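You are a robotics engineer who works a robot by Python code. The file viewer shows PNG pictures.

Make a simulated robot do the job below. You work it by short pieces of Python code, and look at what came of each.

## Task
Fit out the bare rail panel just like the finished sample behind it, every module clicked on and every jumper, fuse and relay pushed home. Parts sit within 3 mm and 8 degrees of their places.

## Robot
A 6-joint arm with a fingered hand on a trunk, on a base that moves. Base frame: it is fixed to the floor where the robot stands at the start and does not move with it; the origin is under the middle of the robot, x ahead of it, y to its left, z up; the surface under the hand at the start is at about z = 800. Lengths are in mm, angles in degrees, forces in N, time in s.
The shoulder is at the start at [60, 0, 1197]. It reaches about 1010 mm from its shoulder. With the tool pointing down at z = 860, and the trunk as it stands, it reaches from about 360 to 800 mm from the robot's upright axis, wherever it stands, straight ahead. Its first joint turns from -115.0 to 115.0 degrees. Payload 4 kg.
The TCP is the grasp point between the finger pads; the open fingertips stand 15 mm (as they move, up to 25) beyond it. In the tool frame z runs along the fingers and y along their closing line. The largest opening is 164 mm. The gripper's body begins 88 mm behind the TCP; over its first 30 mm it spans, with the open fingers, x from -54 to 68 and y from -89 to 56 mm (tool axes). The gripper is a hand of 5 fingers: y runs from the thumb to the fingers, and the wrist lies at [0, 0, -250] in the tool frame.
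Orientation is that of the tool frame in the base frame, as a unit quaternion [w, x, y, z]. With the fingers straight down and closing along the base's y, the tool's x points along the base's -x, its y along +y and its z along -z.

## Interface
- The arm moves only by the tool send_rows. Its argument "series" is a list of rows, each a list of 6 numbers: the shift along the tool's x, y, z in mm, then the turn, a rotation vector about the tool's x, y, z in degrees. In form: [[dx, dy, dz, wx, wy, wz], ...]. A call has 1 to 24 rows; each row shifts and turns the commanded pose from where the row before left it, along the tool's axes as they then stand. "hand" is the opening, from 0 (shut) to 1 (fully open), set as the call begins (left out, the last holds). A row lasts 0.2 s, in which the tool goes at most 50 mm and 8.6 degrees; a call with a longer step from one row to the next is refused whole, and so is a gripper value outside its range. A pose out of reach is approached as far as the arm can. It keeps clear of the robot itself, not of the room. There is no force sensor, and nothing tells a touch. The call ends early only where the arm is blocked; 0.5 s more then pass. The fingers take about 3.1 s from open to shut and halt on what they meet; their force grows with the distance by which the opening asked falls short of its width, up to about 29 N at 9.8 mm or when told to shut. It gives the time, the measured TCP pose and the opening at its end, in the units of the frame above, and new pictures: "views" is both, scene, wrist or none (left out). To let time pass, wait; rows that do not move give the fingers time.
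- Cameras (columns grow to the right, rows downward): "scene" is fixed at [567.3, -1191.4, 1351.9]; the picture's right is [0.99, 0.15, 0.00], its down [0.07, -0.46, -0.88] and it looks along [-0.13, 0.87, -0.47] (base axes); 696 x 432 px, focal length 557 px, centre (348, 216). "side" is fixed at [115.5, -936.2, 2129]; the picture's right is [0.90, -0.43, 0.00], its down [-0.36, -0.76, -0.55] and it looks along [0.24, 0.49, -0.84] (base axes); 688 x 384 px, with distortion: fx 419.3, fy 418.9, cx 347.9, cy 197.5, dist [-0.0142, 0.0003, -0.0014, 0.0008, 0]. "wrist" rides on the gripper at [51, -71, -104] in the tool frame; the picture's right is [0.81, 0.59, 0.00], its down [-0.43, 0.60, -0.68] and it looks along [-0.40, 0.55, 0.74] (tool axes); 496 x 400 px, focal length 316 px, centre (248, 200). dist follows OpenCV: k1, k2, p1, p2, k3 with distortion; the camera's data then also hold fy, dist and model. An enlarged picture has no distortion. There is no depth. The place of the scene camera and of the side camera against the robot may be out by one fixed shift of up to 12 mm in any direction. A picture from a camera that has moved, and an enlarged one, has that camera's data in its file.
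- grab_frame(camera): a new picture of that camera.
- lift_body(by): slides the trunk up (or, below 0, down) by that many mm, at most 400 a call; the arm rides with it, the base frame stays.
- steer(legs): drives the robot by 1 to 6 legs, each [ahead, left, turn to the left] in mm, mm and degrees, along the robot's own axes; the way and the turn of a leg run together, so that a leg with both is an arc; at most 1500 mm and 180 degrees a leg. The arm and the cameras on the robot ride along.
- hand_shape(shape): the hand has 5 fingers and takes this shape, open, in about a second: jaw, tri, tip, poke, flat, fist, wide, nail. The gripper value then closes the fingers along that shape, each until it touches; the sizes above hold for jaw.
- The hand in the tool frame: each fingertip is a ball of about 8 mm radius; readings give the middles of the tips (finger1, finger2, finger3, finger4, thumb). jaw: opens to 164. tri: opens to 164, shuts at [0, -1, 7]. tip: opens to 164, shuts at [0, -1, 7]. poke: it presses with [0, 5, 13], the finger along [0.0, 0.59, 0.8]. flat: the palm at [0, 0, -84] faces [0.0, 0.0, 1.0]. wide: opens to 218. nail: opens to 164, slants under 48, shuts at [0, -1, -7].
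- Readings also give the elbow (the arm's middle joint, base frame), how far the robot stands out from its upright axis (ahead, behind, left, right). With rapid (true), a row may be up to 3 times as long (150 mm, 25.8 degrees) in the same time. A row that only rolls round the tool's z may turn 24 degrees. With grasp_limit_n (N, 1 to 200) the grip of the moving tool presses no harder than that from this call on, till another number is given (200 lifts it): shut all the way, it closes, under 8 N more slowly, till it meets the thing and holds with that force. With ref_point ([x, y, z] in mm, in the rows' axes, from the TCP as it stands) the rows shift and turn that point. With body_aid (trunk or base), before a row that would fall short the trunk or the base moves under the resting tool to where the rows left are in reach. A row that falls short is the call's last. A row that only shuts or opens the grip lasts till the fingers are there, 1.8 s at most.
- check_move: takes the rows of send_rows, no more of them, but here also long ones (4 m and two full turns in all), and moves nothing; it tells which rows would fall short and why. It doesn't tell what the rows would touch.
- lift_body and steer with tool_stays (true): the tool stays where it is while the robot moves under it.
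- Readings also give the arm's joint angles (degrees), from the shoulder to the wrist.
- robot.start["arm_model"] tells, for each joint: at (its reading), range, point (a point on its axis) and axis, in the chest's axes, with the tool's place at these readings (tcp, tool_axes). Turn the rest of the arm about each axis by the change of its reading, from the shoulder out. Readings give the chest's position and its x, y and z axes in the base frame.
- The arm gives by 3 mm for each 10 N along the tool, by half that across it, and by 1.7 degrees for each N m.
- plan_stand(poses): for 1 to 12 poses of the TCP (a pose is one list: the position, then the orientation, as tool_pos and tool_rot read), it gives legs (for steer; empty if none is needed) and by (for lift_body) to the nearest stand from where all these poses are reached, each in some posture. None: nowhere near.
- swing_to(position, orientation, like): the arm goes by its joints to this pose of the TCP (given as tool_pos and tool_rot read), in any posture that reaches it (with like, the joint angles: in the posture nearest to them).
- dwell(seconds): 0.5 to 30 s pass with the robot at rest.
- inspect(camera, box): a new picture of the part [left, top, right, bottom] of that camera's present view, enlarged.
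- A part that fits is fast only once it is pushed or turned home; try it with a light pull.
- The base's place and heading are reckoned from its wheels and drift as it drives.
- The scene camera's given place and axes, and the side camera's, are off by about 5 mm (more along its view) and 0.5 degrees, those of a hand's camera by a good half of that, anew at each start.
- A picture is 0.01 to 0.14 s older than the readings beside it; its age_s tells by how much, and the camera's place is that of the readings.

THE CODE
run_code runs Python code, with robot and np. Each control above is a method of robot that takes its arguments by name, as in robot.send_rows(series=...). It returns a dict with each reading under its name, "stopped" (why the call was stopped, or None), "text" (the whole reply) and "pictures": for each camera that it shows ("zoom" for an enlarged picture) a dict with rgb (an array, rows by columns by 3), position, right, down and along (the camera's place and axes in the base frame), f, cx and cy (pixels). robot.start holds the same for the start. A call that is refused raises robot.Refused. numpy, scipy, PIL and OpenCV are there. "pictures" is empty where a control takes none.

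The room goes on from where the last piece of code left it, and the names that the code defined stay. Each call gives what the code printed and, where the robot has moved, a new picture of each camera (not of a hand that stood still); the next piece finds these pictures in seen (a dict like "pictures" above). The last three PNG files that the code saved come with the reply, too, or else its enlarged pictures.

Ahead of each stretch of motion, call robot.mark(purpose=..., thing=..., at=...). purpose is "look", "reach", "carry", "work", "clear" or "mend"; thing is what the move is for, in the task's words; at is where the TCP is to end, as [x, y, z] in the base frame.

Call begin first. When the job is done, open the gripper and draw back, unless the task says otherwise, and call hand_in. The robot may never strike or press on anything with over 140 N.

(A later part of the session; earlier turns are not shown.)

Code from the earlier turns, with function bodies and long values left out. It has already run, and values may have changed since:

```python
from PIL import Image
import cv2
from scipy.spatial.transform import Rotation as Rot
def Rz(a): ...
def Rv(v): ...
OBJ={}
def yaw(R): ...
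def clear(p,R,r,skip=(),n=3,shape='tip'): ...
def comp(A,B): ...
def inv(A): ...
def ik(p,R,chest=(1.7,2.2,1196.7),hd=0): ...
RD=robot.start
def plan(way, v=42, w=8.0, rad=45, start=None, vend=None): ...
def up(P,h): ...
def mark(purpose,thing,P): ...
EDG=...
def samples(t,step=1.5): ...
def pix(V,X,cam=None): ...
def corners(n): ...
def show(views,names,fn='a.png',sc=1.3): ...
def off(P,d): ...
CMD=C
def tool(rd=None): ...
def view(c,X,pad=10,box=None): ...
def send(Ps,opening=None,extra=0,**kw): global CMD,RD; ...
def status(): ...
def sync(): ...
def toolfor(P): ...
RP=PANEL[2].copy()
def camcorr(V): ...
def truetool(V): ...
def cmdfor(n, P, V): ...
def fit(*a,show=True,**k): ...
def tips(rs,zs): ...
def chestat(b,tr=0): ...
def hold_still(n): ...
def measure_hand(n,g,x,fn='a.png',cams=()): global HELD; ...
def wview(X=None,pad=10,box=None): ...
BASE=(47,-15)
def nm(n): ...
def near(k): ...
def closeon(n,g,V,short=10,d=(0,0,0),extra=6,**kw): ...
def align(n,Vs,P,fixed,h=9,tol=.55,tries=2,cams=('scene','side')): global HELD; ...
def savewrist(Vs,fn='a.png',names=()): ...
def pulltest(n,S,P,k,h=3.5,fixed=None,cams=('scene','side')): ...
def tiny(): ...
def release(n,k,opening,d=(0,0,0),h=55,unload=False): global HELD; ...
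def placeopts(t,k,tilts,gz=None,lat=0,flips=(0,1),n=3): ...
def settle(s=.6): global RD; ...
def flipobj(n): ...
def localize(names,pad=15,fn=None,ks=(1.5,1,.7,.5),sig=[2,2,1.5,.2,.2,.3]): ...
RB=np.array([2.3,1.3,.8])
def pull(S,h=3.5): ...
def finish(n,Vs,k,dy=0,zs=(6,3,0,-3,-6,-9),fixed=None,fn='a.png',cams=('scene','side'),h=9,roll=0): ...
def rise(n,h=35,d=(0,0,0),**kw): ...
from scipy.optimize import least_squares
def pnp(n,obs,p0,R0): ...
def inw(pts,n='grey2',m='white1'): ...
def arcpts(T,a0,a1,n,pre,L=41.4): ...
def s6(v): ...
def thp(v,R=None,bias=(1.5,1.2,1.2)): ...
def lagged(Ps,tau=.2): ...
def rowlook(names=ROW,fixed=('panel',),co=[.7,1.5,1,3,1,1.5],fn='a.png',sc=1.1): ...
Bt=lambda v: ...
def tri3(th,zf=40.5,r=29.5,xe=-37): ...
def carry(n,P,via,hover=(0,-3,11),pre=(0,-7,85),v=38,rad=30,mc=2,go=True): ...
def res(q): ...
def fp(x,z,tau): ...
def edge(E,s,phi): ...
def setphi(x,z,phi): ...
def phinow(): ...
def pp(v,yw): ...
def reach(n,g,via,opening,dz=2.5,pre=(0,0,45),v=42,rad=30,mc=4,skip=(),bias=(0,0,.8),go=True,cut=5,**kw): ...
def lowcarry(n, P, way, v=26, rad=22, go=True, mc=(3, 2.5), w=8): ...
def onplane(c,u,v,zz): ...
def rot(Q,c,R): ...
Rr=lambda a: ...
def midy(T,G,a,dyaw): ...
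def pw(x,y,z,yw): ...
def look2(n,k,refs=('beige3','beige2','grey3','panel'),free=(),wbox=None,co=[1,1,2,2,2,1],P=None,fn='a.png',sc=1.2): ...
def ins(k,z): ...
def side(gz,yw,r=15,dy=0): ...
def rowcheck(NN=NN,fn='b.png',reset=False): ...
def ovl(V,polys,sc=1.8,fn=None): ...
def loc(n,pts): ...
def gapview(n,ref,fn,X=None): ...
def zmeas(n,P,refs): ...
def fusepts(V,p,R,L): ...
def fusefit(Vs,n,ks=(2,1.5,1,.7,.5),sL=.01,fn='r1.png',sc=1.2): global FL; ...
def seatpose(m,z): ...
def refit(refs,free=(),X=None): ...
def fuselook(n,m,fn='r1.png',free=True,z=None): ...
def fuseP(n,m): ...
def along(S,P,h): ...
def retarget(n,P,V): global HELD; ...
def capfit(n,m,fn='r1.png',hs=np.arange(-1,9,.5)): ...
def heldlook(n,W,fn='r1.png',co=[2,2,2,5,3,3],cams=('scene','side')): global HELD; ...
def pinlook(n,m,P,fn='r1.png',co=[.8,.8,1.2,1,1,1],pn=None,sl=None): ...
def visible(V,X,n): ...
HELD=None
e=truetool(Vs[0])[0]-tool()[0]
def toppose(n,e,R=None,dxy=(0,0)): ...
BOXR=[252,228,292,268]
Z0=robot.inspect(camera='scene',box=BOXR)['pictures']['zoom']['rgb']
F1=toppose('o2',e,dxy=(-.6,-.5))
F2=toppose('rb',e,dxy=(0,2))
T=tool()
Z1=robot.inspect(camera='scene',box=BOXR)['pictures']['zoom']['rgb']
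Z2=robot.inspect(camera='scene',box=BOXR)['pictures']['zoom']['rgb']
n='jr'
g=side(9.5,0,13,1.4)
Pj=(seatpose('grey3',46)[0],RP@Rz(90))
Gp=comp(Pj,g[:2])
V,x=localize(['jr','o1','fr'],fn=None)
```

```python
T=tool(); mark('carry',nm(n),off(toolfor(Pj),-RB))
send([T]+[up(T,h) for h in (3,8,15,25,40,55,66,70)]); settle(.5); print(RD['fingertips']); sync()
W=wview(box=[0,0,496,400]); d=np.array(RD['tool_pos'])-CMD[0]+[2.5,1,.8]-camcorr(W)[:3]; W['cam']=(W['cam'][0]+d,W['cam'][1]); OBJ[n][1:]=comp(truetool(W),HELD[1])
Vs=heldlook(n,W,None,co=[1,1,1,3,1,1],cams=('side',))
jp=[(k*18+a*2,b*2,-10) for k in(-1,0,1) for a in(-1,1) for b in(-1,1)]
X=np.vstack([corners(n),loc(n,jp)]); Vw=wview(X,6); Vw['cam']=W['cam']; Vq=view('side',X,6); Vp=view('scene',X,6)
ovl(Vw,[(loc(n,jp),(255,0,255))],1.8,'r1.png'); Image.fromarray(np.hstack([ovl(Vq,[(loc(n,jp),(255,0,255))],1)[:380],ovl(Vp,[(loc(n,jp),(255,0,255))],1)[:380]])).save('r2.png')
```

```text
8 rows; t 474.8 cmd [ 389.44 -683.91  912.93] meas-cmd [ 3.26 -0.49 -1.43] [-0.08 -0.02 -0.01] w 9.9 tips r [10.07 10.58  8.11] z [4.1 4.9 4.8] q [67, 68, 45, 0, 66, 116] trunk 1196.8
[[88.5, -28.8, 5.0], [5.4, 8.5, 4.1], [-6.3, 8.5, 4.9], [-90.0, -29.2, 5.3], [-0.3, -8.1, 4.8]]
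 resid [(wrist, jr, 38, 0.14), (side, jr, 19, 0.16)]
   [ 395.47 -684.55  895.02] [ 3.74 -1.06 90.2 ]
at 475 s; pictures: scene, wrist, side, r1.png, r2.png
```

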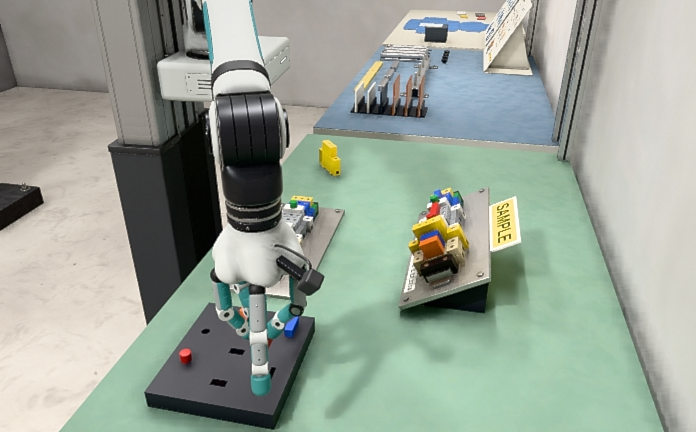

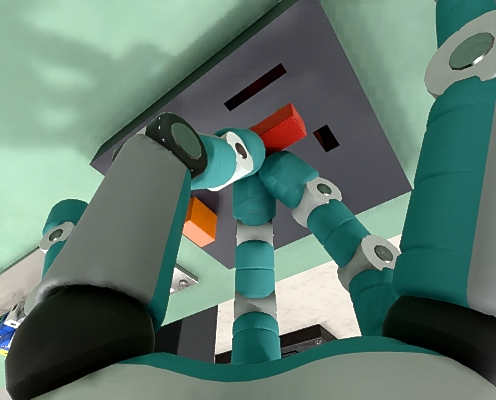

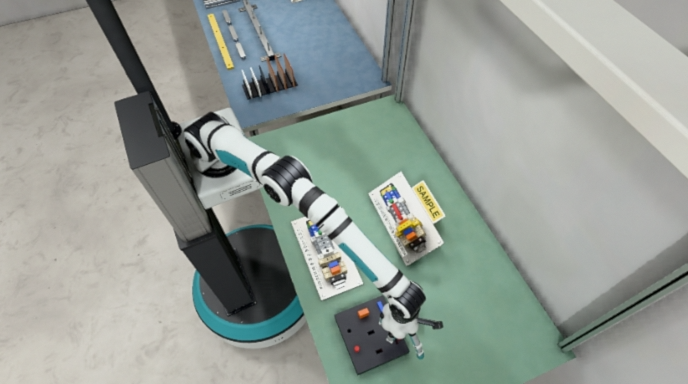

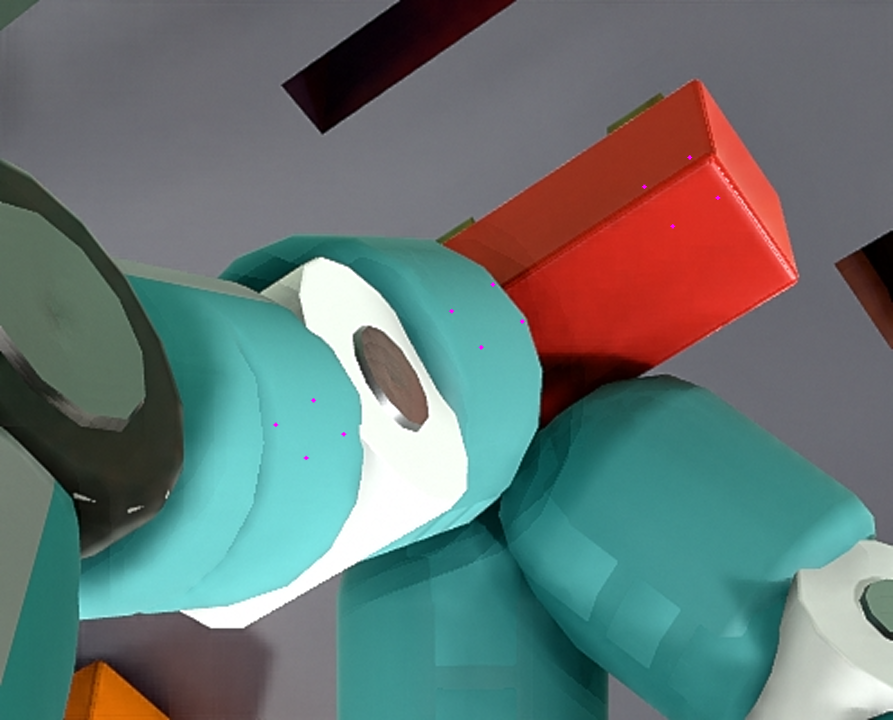

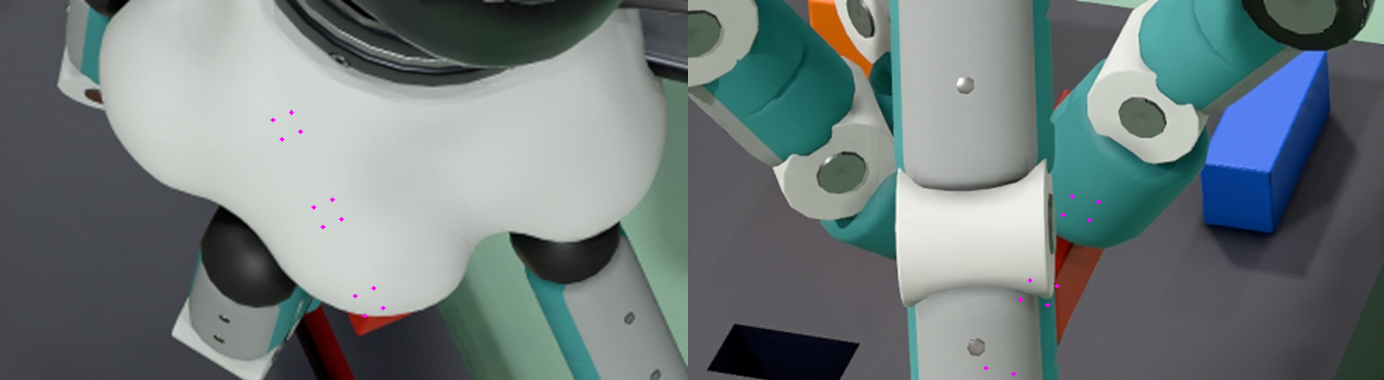

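```python
def pixof(V,uv_,sc): return np.array(uv_,float)/sc
obs=[((25,-6,0),(698,80)),((25,-6,13),(714,158)),((25,6,13),(797,277))]
print(comp(inv(truetool(W)),OBJ[n][1:]))
Vw['nohand']=4
P0=comp(truetool(W),HELD[1])
best=[]
for sx in (1,-1):
    def rs(x):
        R=P0[1]@Rv(x[3:]); p=P0[0]+x[:3]; X=p+np.array([np.array(o[0])*[sx,1,1] for o in obs])@R.T
        r=(pix(Vw,X)-(np.array([o[1] for o in obs])/1.8-.2)).ravel()
        # long edges
        out=list(r)
        for (a,b),u in [(((0,-6,0),(25*sx,-6,0)),(445,241)),(((0,-6,13),(25*sx,-6,13)),(505,289)),(((0,6,13),(25*sx,6,13)),(642,373))]:
            q=pix(Vw,p+np.array([a,b])@R.T); t=q[1]-q[0]; t/=np.linalg.norm(t); dd=np.array(u)/1.8-.2-q[0]; out.append(t[0]*dd[1]-t[1]*dd[0])
        return np.r_[out,x[:3]*.02,x[3:]*.02]
    s=least_squares(rs,np.zeros(6)); print(sx,s.x,np.abs(s.fun).max()); best.append((s.cost,sx,s.x))
x_=min(best,key=lambda a:a[0])[2]; OBJ[n][1:]=[P0[0]+x_[:3],P0[1]@Rv(x_[3:])]
fit([Vw],{n:[1,1,1,2,1,1]},ks=(.7,.5),show='r'); H=comp(inv(truetool(W)),OBJ[n][1:]); print(H[0],Rot.from_matrix(RP.T@OBJ[n][2]).as_euler('xyz',degrees=True))
Tt=truetool(W); print('tips in jumper',(Tt[0]+np.array(RD['fingertips'])[[1,2,4]]@Tt[1].T-OBJ[n][1])@OBJ[n][2])
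show([Vw],[n],'r1.png',1.8)
```

```text
(array([ 1.14, -0.52, 17.07]), array([[-1.  ,  0.01,  0.02],
       [ 0.01,  1.  , -0.06],
       [-0.02, -0.06, -1.  ]]))
1 [ -5.75 -47.04 -17.29  -2.02   0.19  -0.5 ] 1.139070865850755
-1 [ -2.49   2.85 -16.54  -2.01   0.19  -0.5 ] 1.140250328474849
 resid [(wrist, jr, 73, 0.07)]
[-1.36  1.93 33.56] [ 1.87 -0.58 89.62]
tips in jumper [[-6.51  7.39 29.33]
 [ 5.18  7.39 28.42]
 [-0.79 -9.21 29.04]]
at 475 s; pictures: r1.png
```

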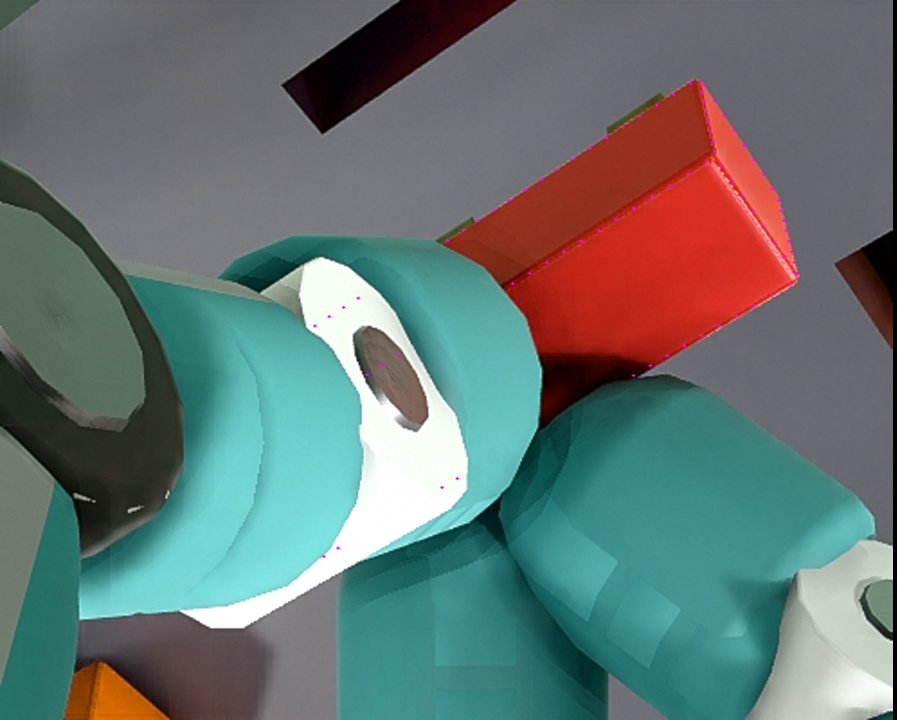

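```python
r=robot.grab_frame(camera='wrist'); print(r['text'][:400]); Wp=r['pictures']['wrist']; print({k:v for k,v in Wp.items() if k!='rgb'})
z=robot.inspect(camera='wrist',box=[180,60,360,220])['pictures']['zoom']; Image.fromarray(cv2.resize(z['rgb'],None,fx=1.8,fy=1.8,interpolation=cv2.INTER_CUBIC)).save('r2.png')
z=robot.inspect(camera='scene',box=[215,290,315,400])['pictures']['zoom']; Image.fromarray(cv2.resize(z['rgb'],None,fx=1.8,fy=1.8,interpolation=cv2.INTER_CUBIC)).save('r3.png')
```

```text
taken
{'position': array([ 458.4, -739.7, 1014.7]), 'right': array([-0.64, -0.77, -0.  ]), 'down': array([-0.57,  0.47,  0.68]), 'along': array([-0.52,  0.43, -0.73]), 'f': 316.3, 'cx': 248.0, 'cy': 200.0, 'age_s': 0.031}
at 475 s; pictures: r2.png, r3.png
```

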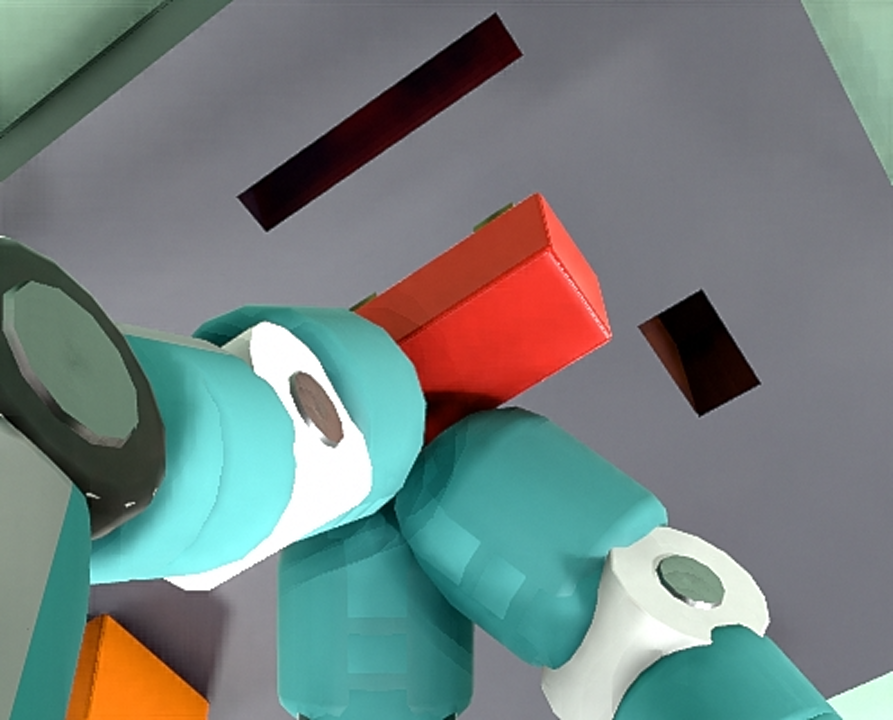

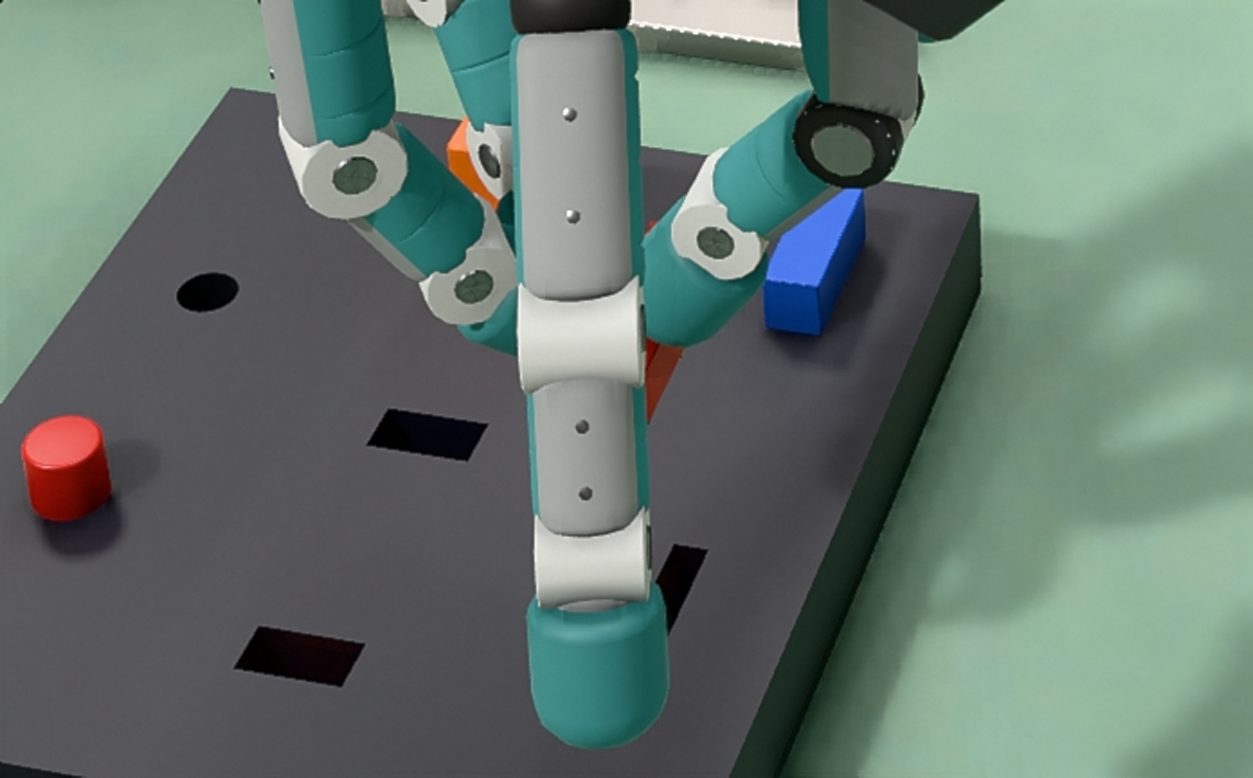

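```python
settle(.5); status()
z=robot.inspect(camera='wrist',box=[150,20,400,220])['pictures']['zoom']; Image.fromarray(cv2.resize(z['rgb'],None,fx=1.8,fy=1.8,interpolation=cv2.INTER_CUBIC)).save('r1.png')
z=robot.inspect(camera='scene',box=[190,290,340,420])['pictures']['zoom']; Image.fromarray(cv2.resize(z['rgb'],None,fx=1.8,fy=1.8,interpolation=cv2.INTER_CUBIC)).save('r2.png')
```

```text
t 475.8 cmd [ 389.44 -683.91  912.93] meas-cmd [ 3.16 -0.49 -1.63] [-0.07  0.14 -0.01] w 9.9 tips r [10.07 10.58  8.11] z [4.1 4.9 4.8] q [67, 68, 45, 0, 66, 116] trunk 1196.8
at 476 s; pictures: scene, wrist, side, r1.png, r2.png
```

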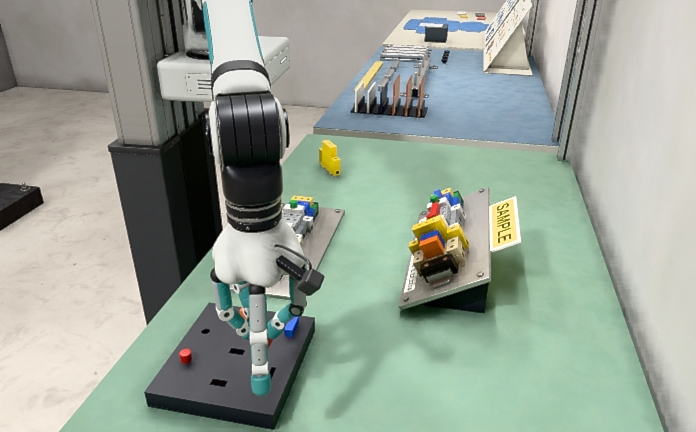

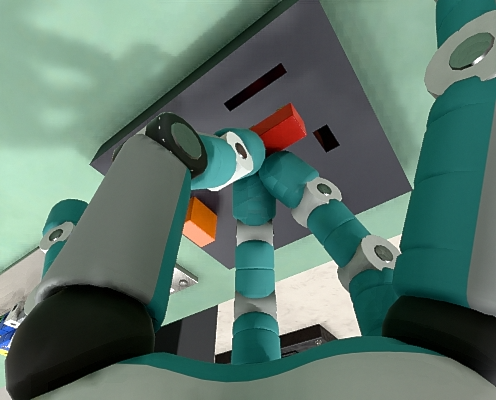

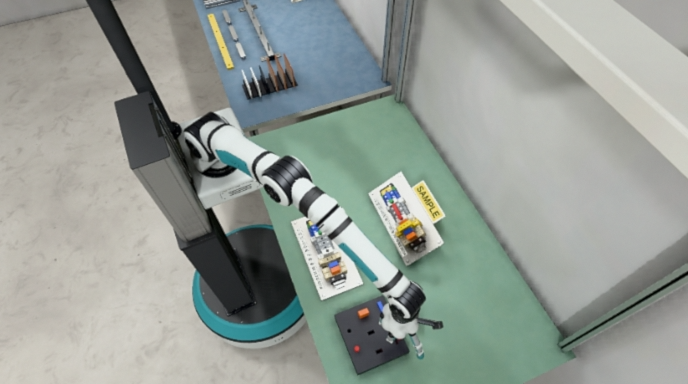

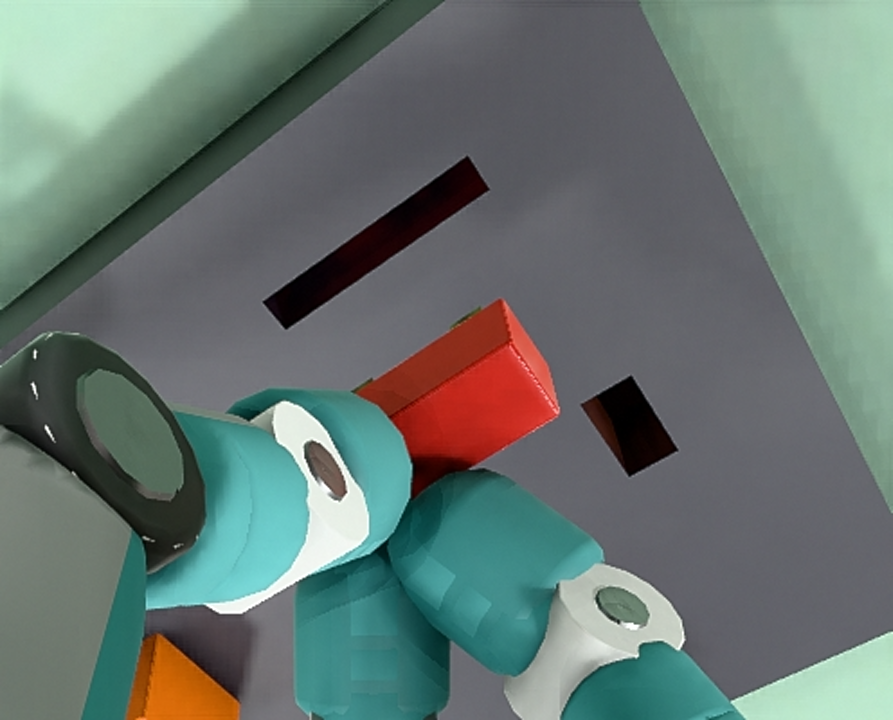

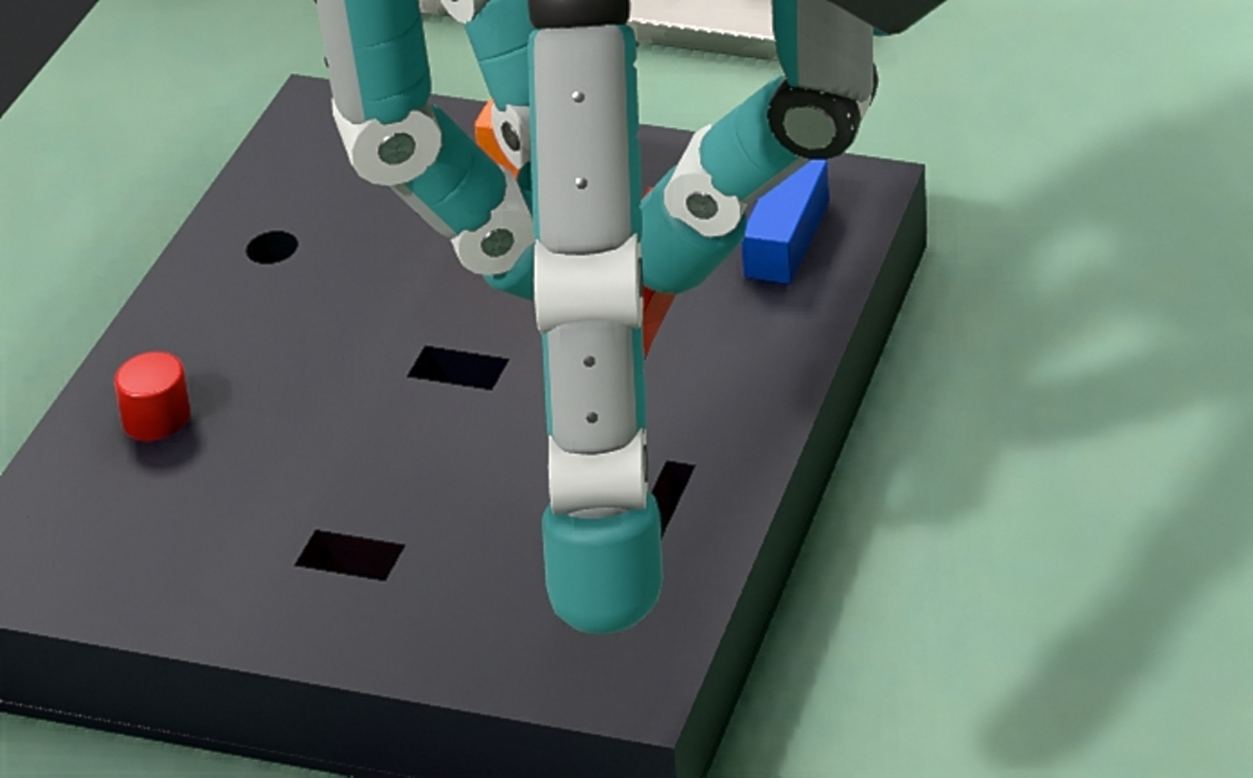

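```python
X=corners(n); Vp=view('scene',X,14); Vq=view('side',X,14); Pp_,Dp_=samples('jr',1.5); Tt=truetool(W); tp=Tt[0]+np.array(RD['fingertips'])[[1,2,4]]@Tt[1].T
A=loc(n,Pp_)
ovl(Vp,[(A,(255,0,255)),(tp,(255,255,0))],1.8,'r1.png'); ovl(Vq,[(A,(255,0,255)),(tp,(255,255,0))],1.5,'r2.png'); ovl(Vw,[(A,(255,0,255)),(tp,(255,255,0))],1.6,'r3.png'); print(OBJ[n][1],Tt[0],EDG['jr'][:3])
```

```text
[ 393.12 -681.86  878.55] [ 395.1 -683.4  912.1] [((-25.0, -6.0, 13), (25.0, -6.0, 13)), ((25.0, -6.0, 13), (25.0, 6.0, 13)), ((25.0, 6.0, 13), (-25.0, 6.0, 13))]
at 476 s; pictures: r1.png, r2.png, r3.png
```

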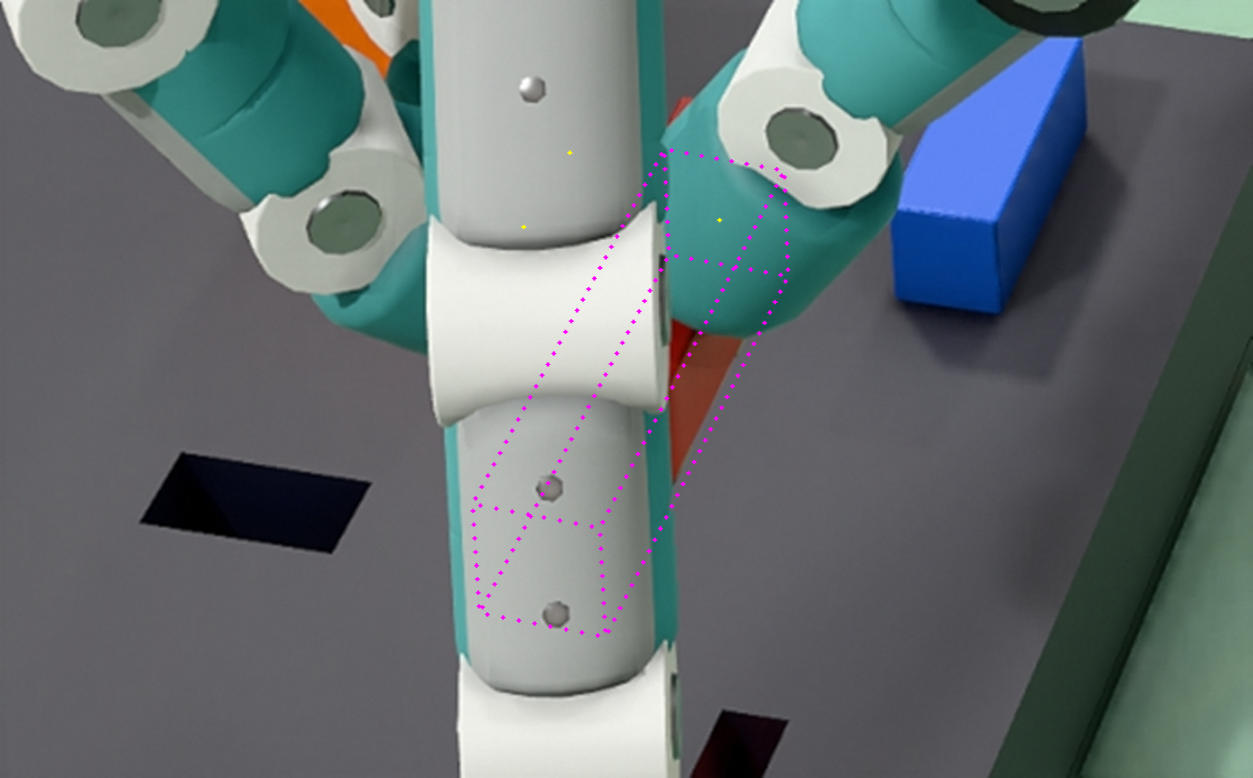

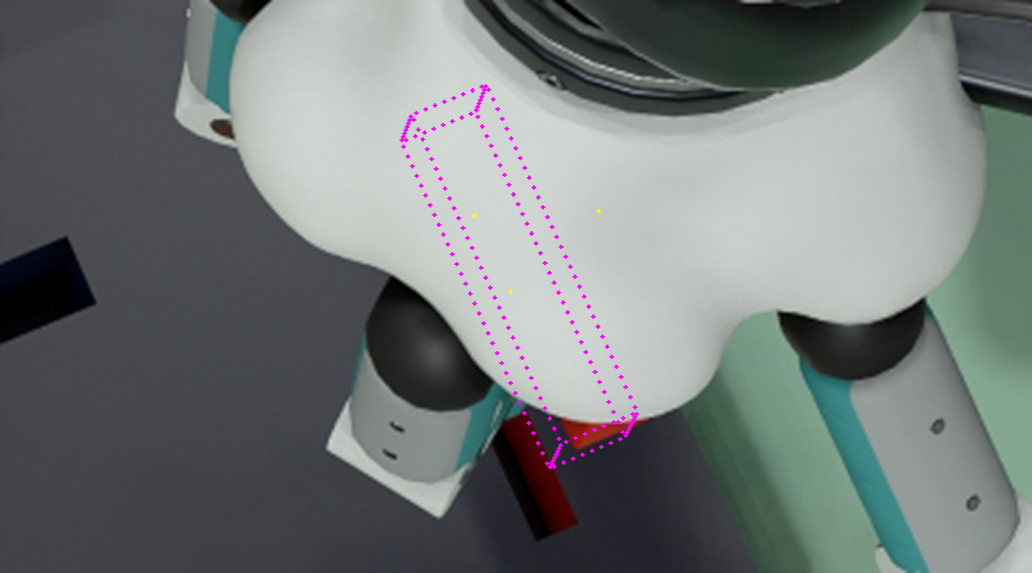

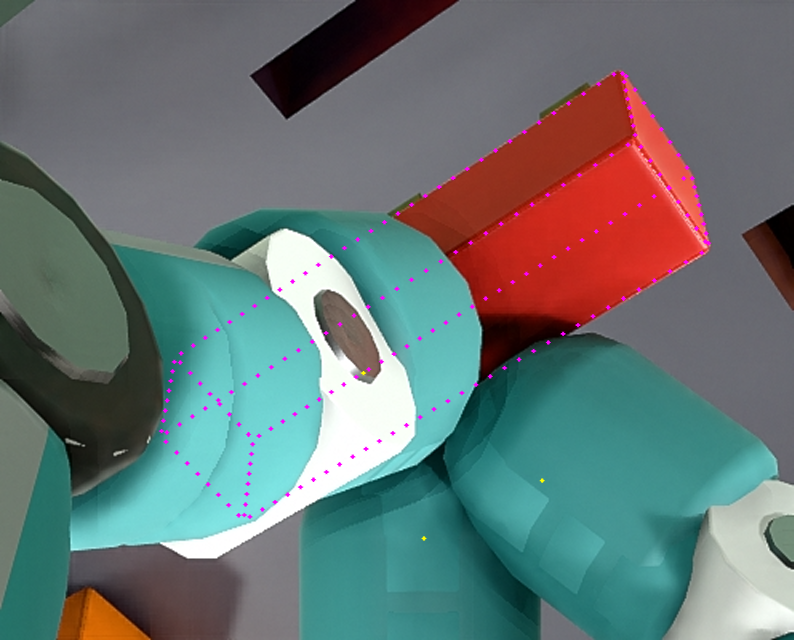

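```python
P0=(OBJ[n][1].copy(),OBJ[n][2].copy())
PT=[(Vw,1.8,(-25,-6,0),(698,80)),(Vw,1.8,(-25,-6,13),(714,158)),(Vw,1.8,(-25,6,13),(797,277)),(Vp,1.8,(25,6,13),(682,98)),(Vq,1.5,(-25,6,0),(579,449))]
LN=[(Vw,1.8,(0,-6,0),(445,241)),(Vw,1.8,(0,-6,13),(505,289)),(Vw,1.8,(0,6,13),(642,373)),(Vp,1.8,(0,-6,13),(684,356)),(Vp,1.8,(0,-6,0),(742,340)),(Vp,1.8,(0,-6,0),(676,480))]
def rs(x):
    R=P0[1]@Rv(x[3:]); p=P0[0]+x[:3]; out=[]
    for V_,s,a,u in PT: out+=list((pix(V_,p+R@np.array(a,float))-((np.array(u)+.5)/s-.5))/(V_['f']/np.linalg.norm(p-V_['cam'][0]))*(3 if V_ is Vw else 1))
    for V_,s,a,u in LN:
        q=pix(V_,p+np.array([a,np.array(a)+[10,0,0]],float)@R.T); t=q[1]-q[0]; t/=np.linalg.norm(t); dd=(np.array(u)+.5)/s-.5-q[0]; out.append((t[0]*dd[1]-t[1]*dd[0])/(V_['f']/np.linalg.norm(p-V_['cam'][0]))*(3 if V_ is Vw else 1))
    return np.r_[out,x[3:]*.02]
s=least_squares(rs,np.zeros(6)); print(s.x,s.fun.round(1)); OBJ[n][1:]=[P0[0]+s.x[:3],P0[1]@Rv(s.x[3:])]; print(OBJ[n][1],Rot.from_matrix(RP.T@OBJ[n][2]).as_euler('xyz',degrees=True))
print('tips in jumper',(tp-OBJ[n][1])@OBJ[n][2])
A=loc(n,Pp_); ovl(Vp,[(A,(255,0,255))],1.5,'r2.png'); ovl(Vw,[(A,(255,0,255))],1.6,'r1.png')
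# slot in the tray as the wrist camera sees it
Vz=wview(box=[150,20,400,220]); Vz['cam']=W['cam']
def onz_(V,u,z):
    d=np.array([(u[0]-V['cx']+.5)/V['f'],(u[1]-V['cy']+.5)/V['f'],1])@V['cam'][1]; return V['cam'][0]+d*(z-V['cam'][0][2])/d[2]
C=np.array([onz_(Vz,(np.array(u)+.5)/1.8-.5,825.8) for u in [(263,301),(468,156),(490,189),(286,329)]]); print(C,C.mean(0))
```

```text
[ 2.68 -0.93  6.14  1.11 -1.26  0.43] [-1.  -0.8 -0.4 -0.9  0.8  1.4  0.1  0.5 -0.8  0.9  0.4 -0.1  1.2 -0.7 -1.1 -0.9  0.  -0.   0. ]
[ 395.8  -682.79  884.69] [ 2.98 -1.86 90.  ]
tips in jumper [[-5.25 10.41 23.01]
 [ 6.42 10.3  21.85]
 [ 0.35 -6.24 22.93]]
[[ 400.11 -662.74  825.8 ]
 [ 397.2  -706.35  825.8 ]
 [ 390.38 -706.02  825.8 ]
 [ 393.33 -662.25  825.8 ]] [ 395.25 -684.34  825.8 ]
at 476 s; pictures: r2.png, r1.png
```

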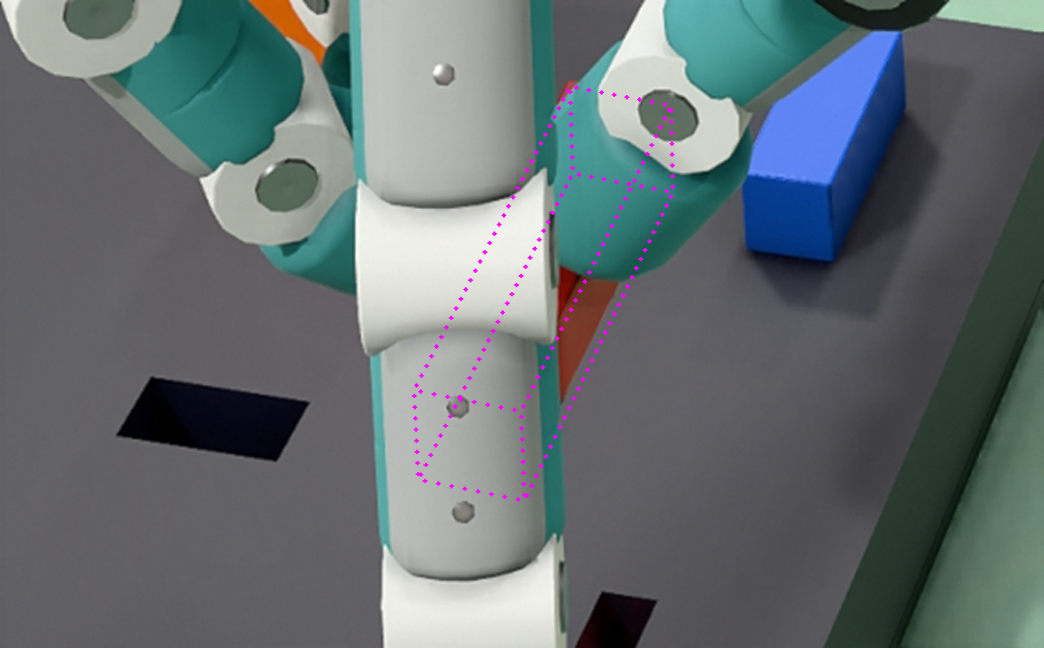

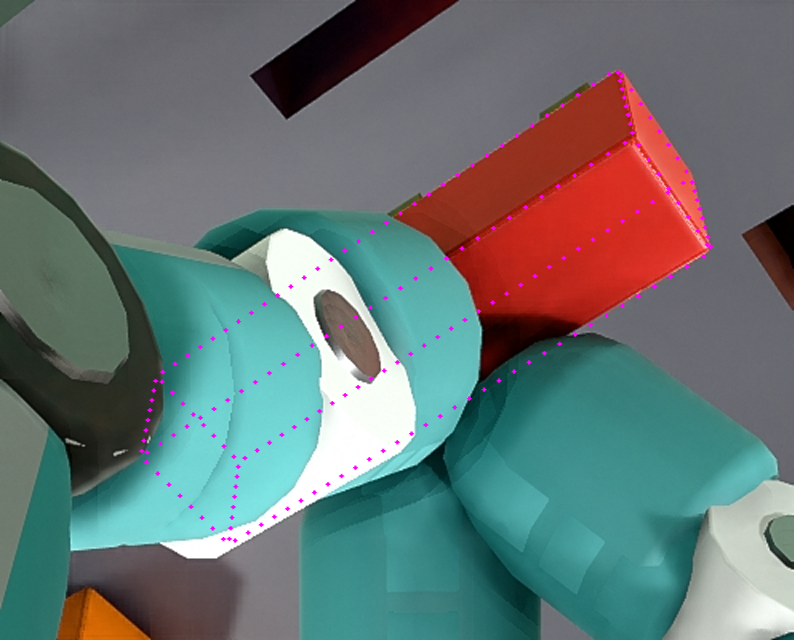

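```python
HELD=(n,comp(inv(truetool(W)),OBJ[n][1:])); PT0=(np.array([394.3,-683.4,825.8]),Rz(86.55))
S=cmdfor(n,PT0,W); print(Rot.from_matrix(S[1]@tool()[1].T).as_rotvec()*57.3); S=(off(tool(),PT0[0]-OBJ[n][1]+[.8,-.5,0])[0],tool()[1]); mark('mend',nm(n),S)
send(plan([up(S,15)],v=12,rad=2)); OBJ[n][1]=PT0[0]+[0,0,15]
W=wview(box=[0,0,496,400]); d=np.array(RD['tool_pos'])-CMD[0]+[2.5,1,.8]-camcorr(W)[:3]; W['cam']=(W['cam'][0]+d,W['cam'][1])
Vz=wview(box=[200,70,340,180]); Vz['cam']=W['cam']; Vp=view('scene',corners(n),14)
A=loc(n,Pp_); ovl(Vz,[],1.9,'r1.png'); ovl(Vp,[(A,(255,0,255))],1.5,'r2.png');
```

```text
[-2.03 -2.86 -0.05]
6 rows; t 477.3 cmd [ 388.74 -685.02  869.04] meas-cmd [ 1.56  0.22 -0.14] [ 0.09  0.14 -0.01] w 9.9 tips r [10.07 10.58  8.11] z [4.1 4.9 4.8] q [67, 72, 43, 0, 63, 116] trunk 1196.8
at 477 s; pictures: scene, wrist, side, r1.png, r2.png
```

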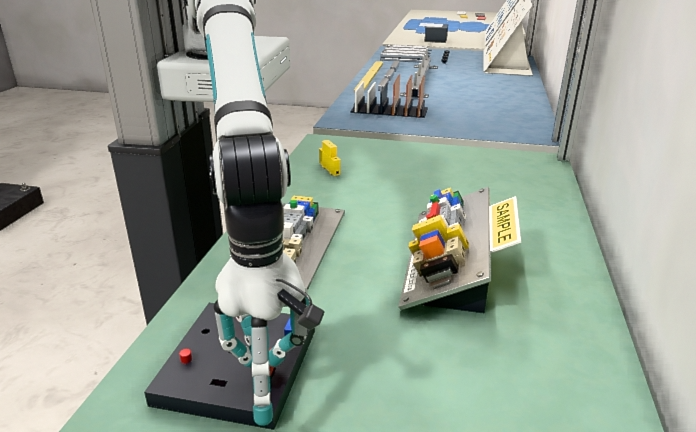

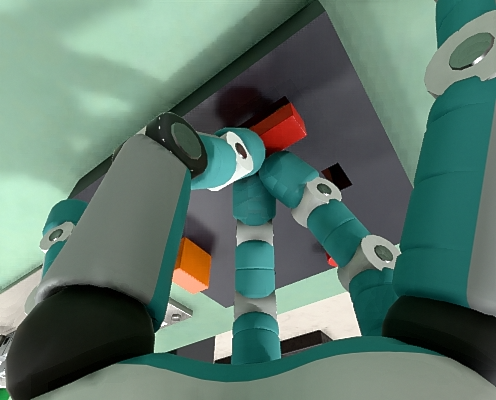

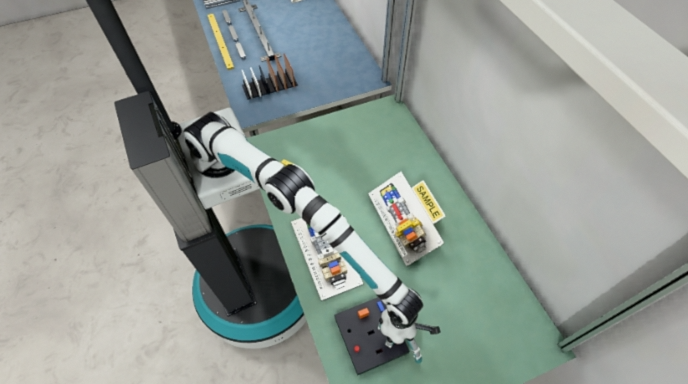

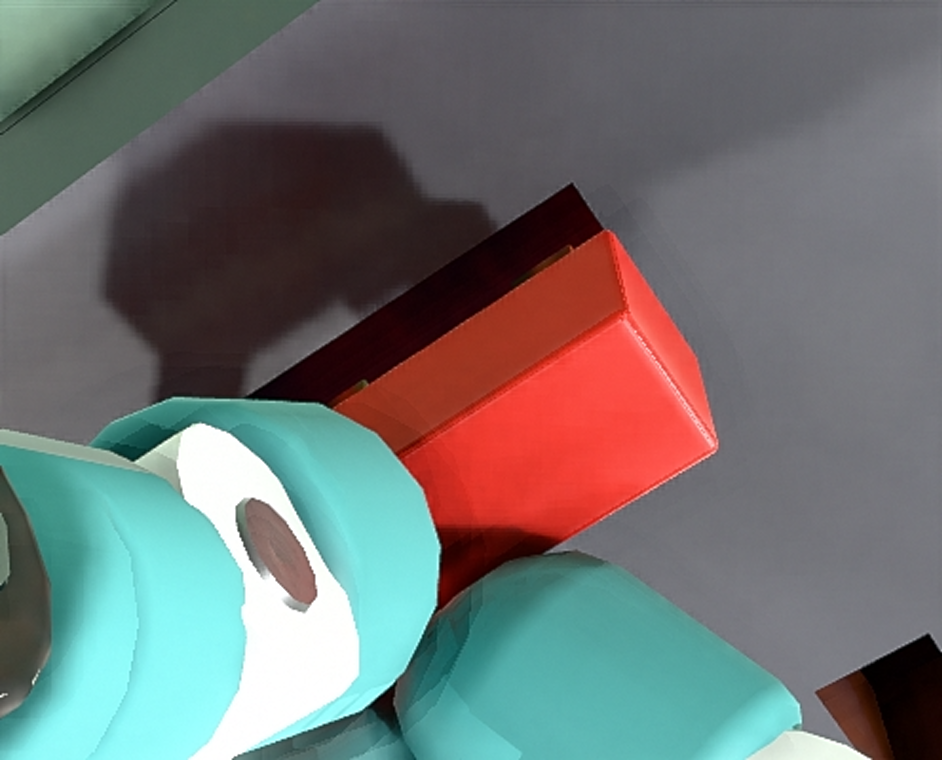

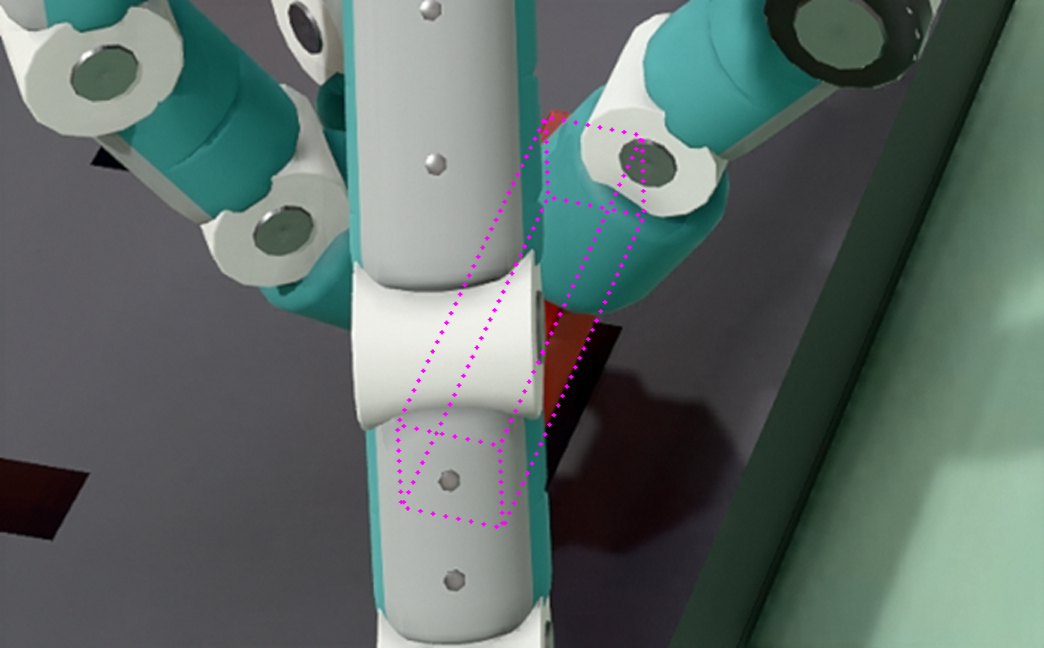

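```python
send([tool()]+[up(S,h) for h in (12,8,4,2)]); send(hold_still(2),opening=26,grasp_limit_n=10); HELD=None
OBJ[n][1:]=[PT0[0].copy(),PT0[1].copy()]; V,x=localize(['jr','fr'],fn='r1.png')
```

```text
4 rows; t 478.7 cmd [ 388.74 -685.02  856.04] meas-cmd [2.46 2.12 1.36] [-0.07  0.14 -0.01] w 9.8 tips r [10.07 10.58  8.11] z [4.1 4.9 4.8] q [67, 74, 43, 0, 63, 116] trunk 1196.8
2 rows; t 479.9 cmd [ 388.74 -685.02  856.04] meas-cmd [2.66 2.12 1.56] [-0.07  0.14 -0.01] w 25.5 tips r [19.54 21.11 21.71] z [7.2 7.3 6.5] q [67, 74, 43, 0, 63, 116] trunk 1196.8
 resid [(wrist, jr, 119, 0.11), (wrist, fr, 31, 0.33)]
  true-cmd [ 5.    2.31  1.63 -0.08 -0.04  0.02] yaw 86.1
at 480 s; pictures: scene, wrist, side, r1.png
```

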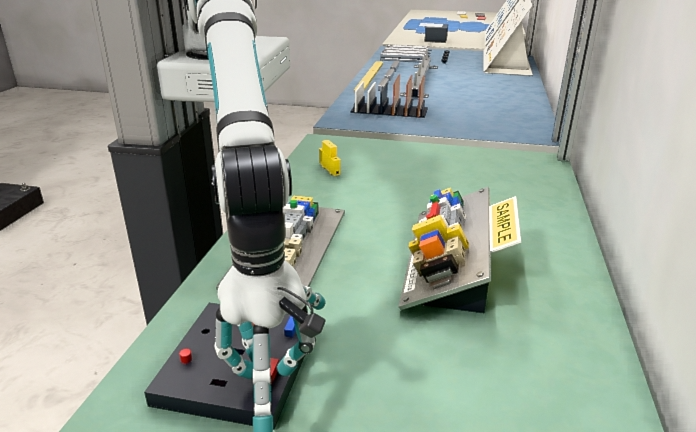

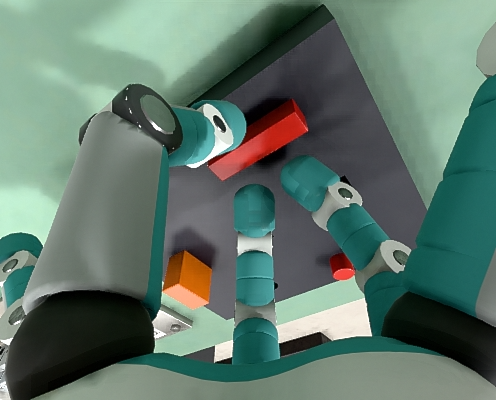

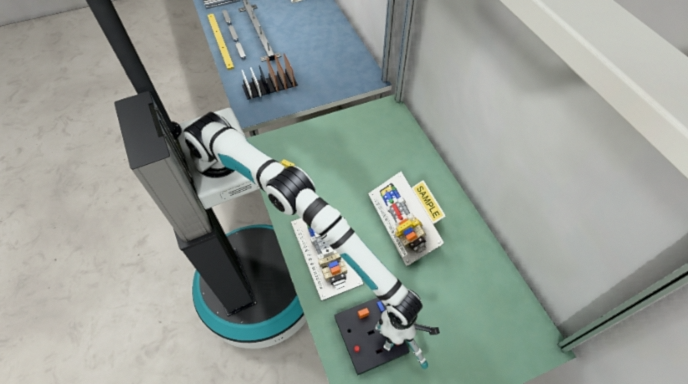

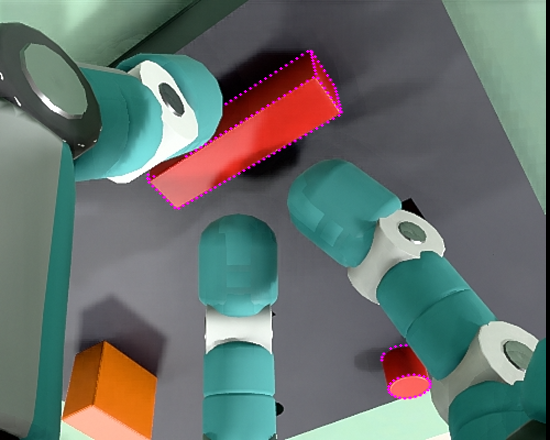

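```python
g=side(8.3,0,13,1.4); G=comp(OBJ[n][1:],g[:2]); mark('mend',nm(n),G); Tt=truetool(V); T=tool(); T1=(T[0]+G[0]-Tt[0]+[.7,.7,.8],G[1]@Tt[1].T@T[1]); print(T1[0]-T[0])
send([T,(T1[0]+[0,0,7],T1[1]),(T1[0]+[0,0,2],T1[1]),T1]); V,x=localize(['jr','fr'],fn=None); print('tcp vs plan',RP.T@(truetool(V)[0]-G[0]))
closeon(n,g,V,short=7,extra=8,grasp_limit_n=5); print(RD['fingertips'])
Vs=measure_hand(n,g,x,'r2.png',cams=('scene',))
```

```text
[ -0.13   0.11 -15.77]
3 rows; t 480.8 cmd [ 388.61 -684.92  840.27] meas-cmd [0.99 0.92 1.93] [-0.08  0.12  0.16] w 25.7 tips r [19.54 20.56 21.2 ] z [7.2 7.2 6. ] q [67, 75, 42, 0, 62, 116] trunk 1196.9
 resid [(wrist, jr, 136, 0.08), (wrist, fr, 35, 0.21)]
  true-cmd [ 4.11  2.13  2.84 -0.01 -0.12  0.18] yaw 86.7
tcp vs plan [-0.22  0.5   2.01]
  corr [-0.52 -0.22 -2.01]
1 rows; t 481.1 cmd [ 388.8  -685.45  838.26] meas-cmd [1.2  1.05 3.74] [-0.    0.04 -0.21] w 26.0 tips r [21.12 20.56 21.2 ] z [6.  7.2 6. ] q [67, 75, 41, 0, 62, 116] trunk 1196.0
9 rows; t 483.2 cmd [ 388.8  -685.45  838.26] meas-cmd [ 2.6  -0.25  2.24] [-0.01 -0.28 -0.05] w 13.4 tips r [13.7  14.22 13.2 ] z [5.5 6.3 6.1] q [67, 76, 41, 0, 62, 116] trunk 1195.9
[[95.8, -30.6, 2.1], [7.6, 11.4, 5.5], [-8.5, 11.4, 6.3], [-96.0, -30.6, 0.4], [-0.2, -13.2, 6.1]]
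 resid [(wrist, jr, 84, 0.08), (scene, jr, 19, 0.2)]
  in hand vs plan: shift [ 0.89  0.82 -1.23] turn [ 0.58  0.09 -0.53]
at 483 s; pictures: scene, wrist, side, r2.png
```

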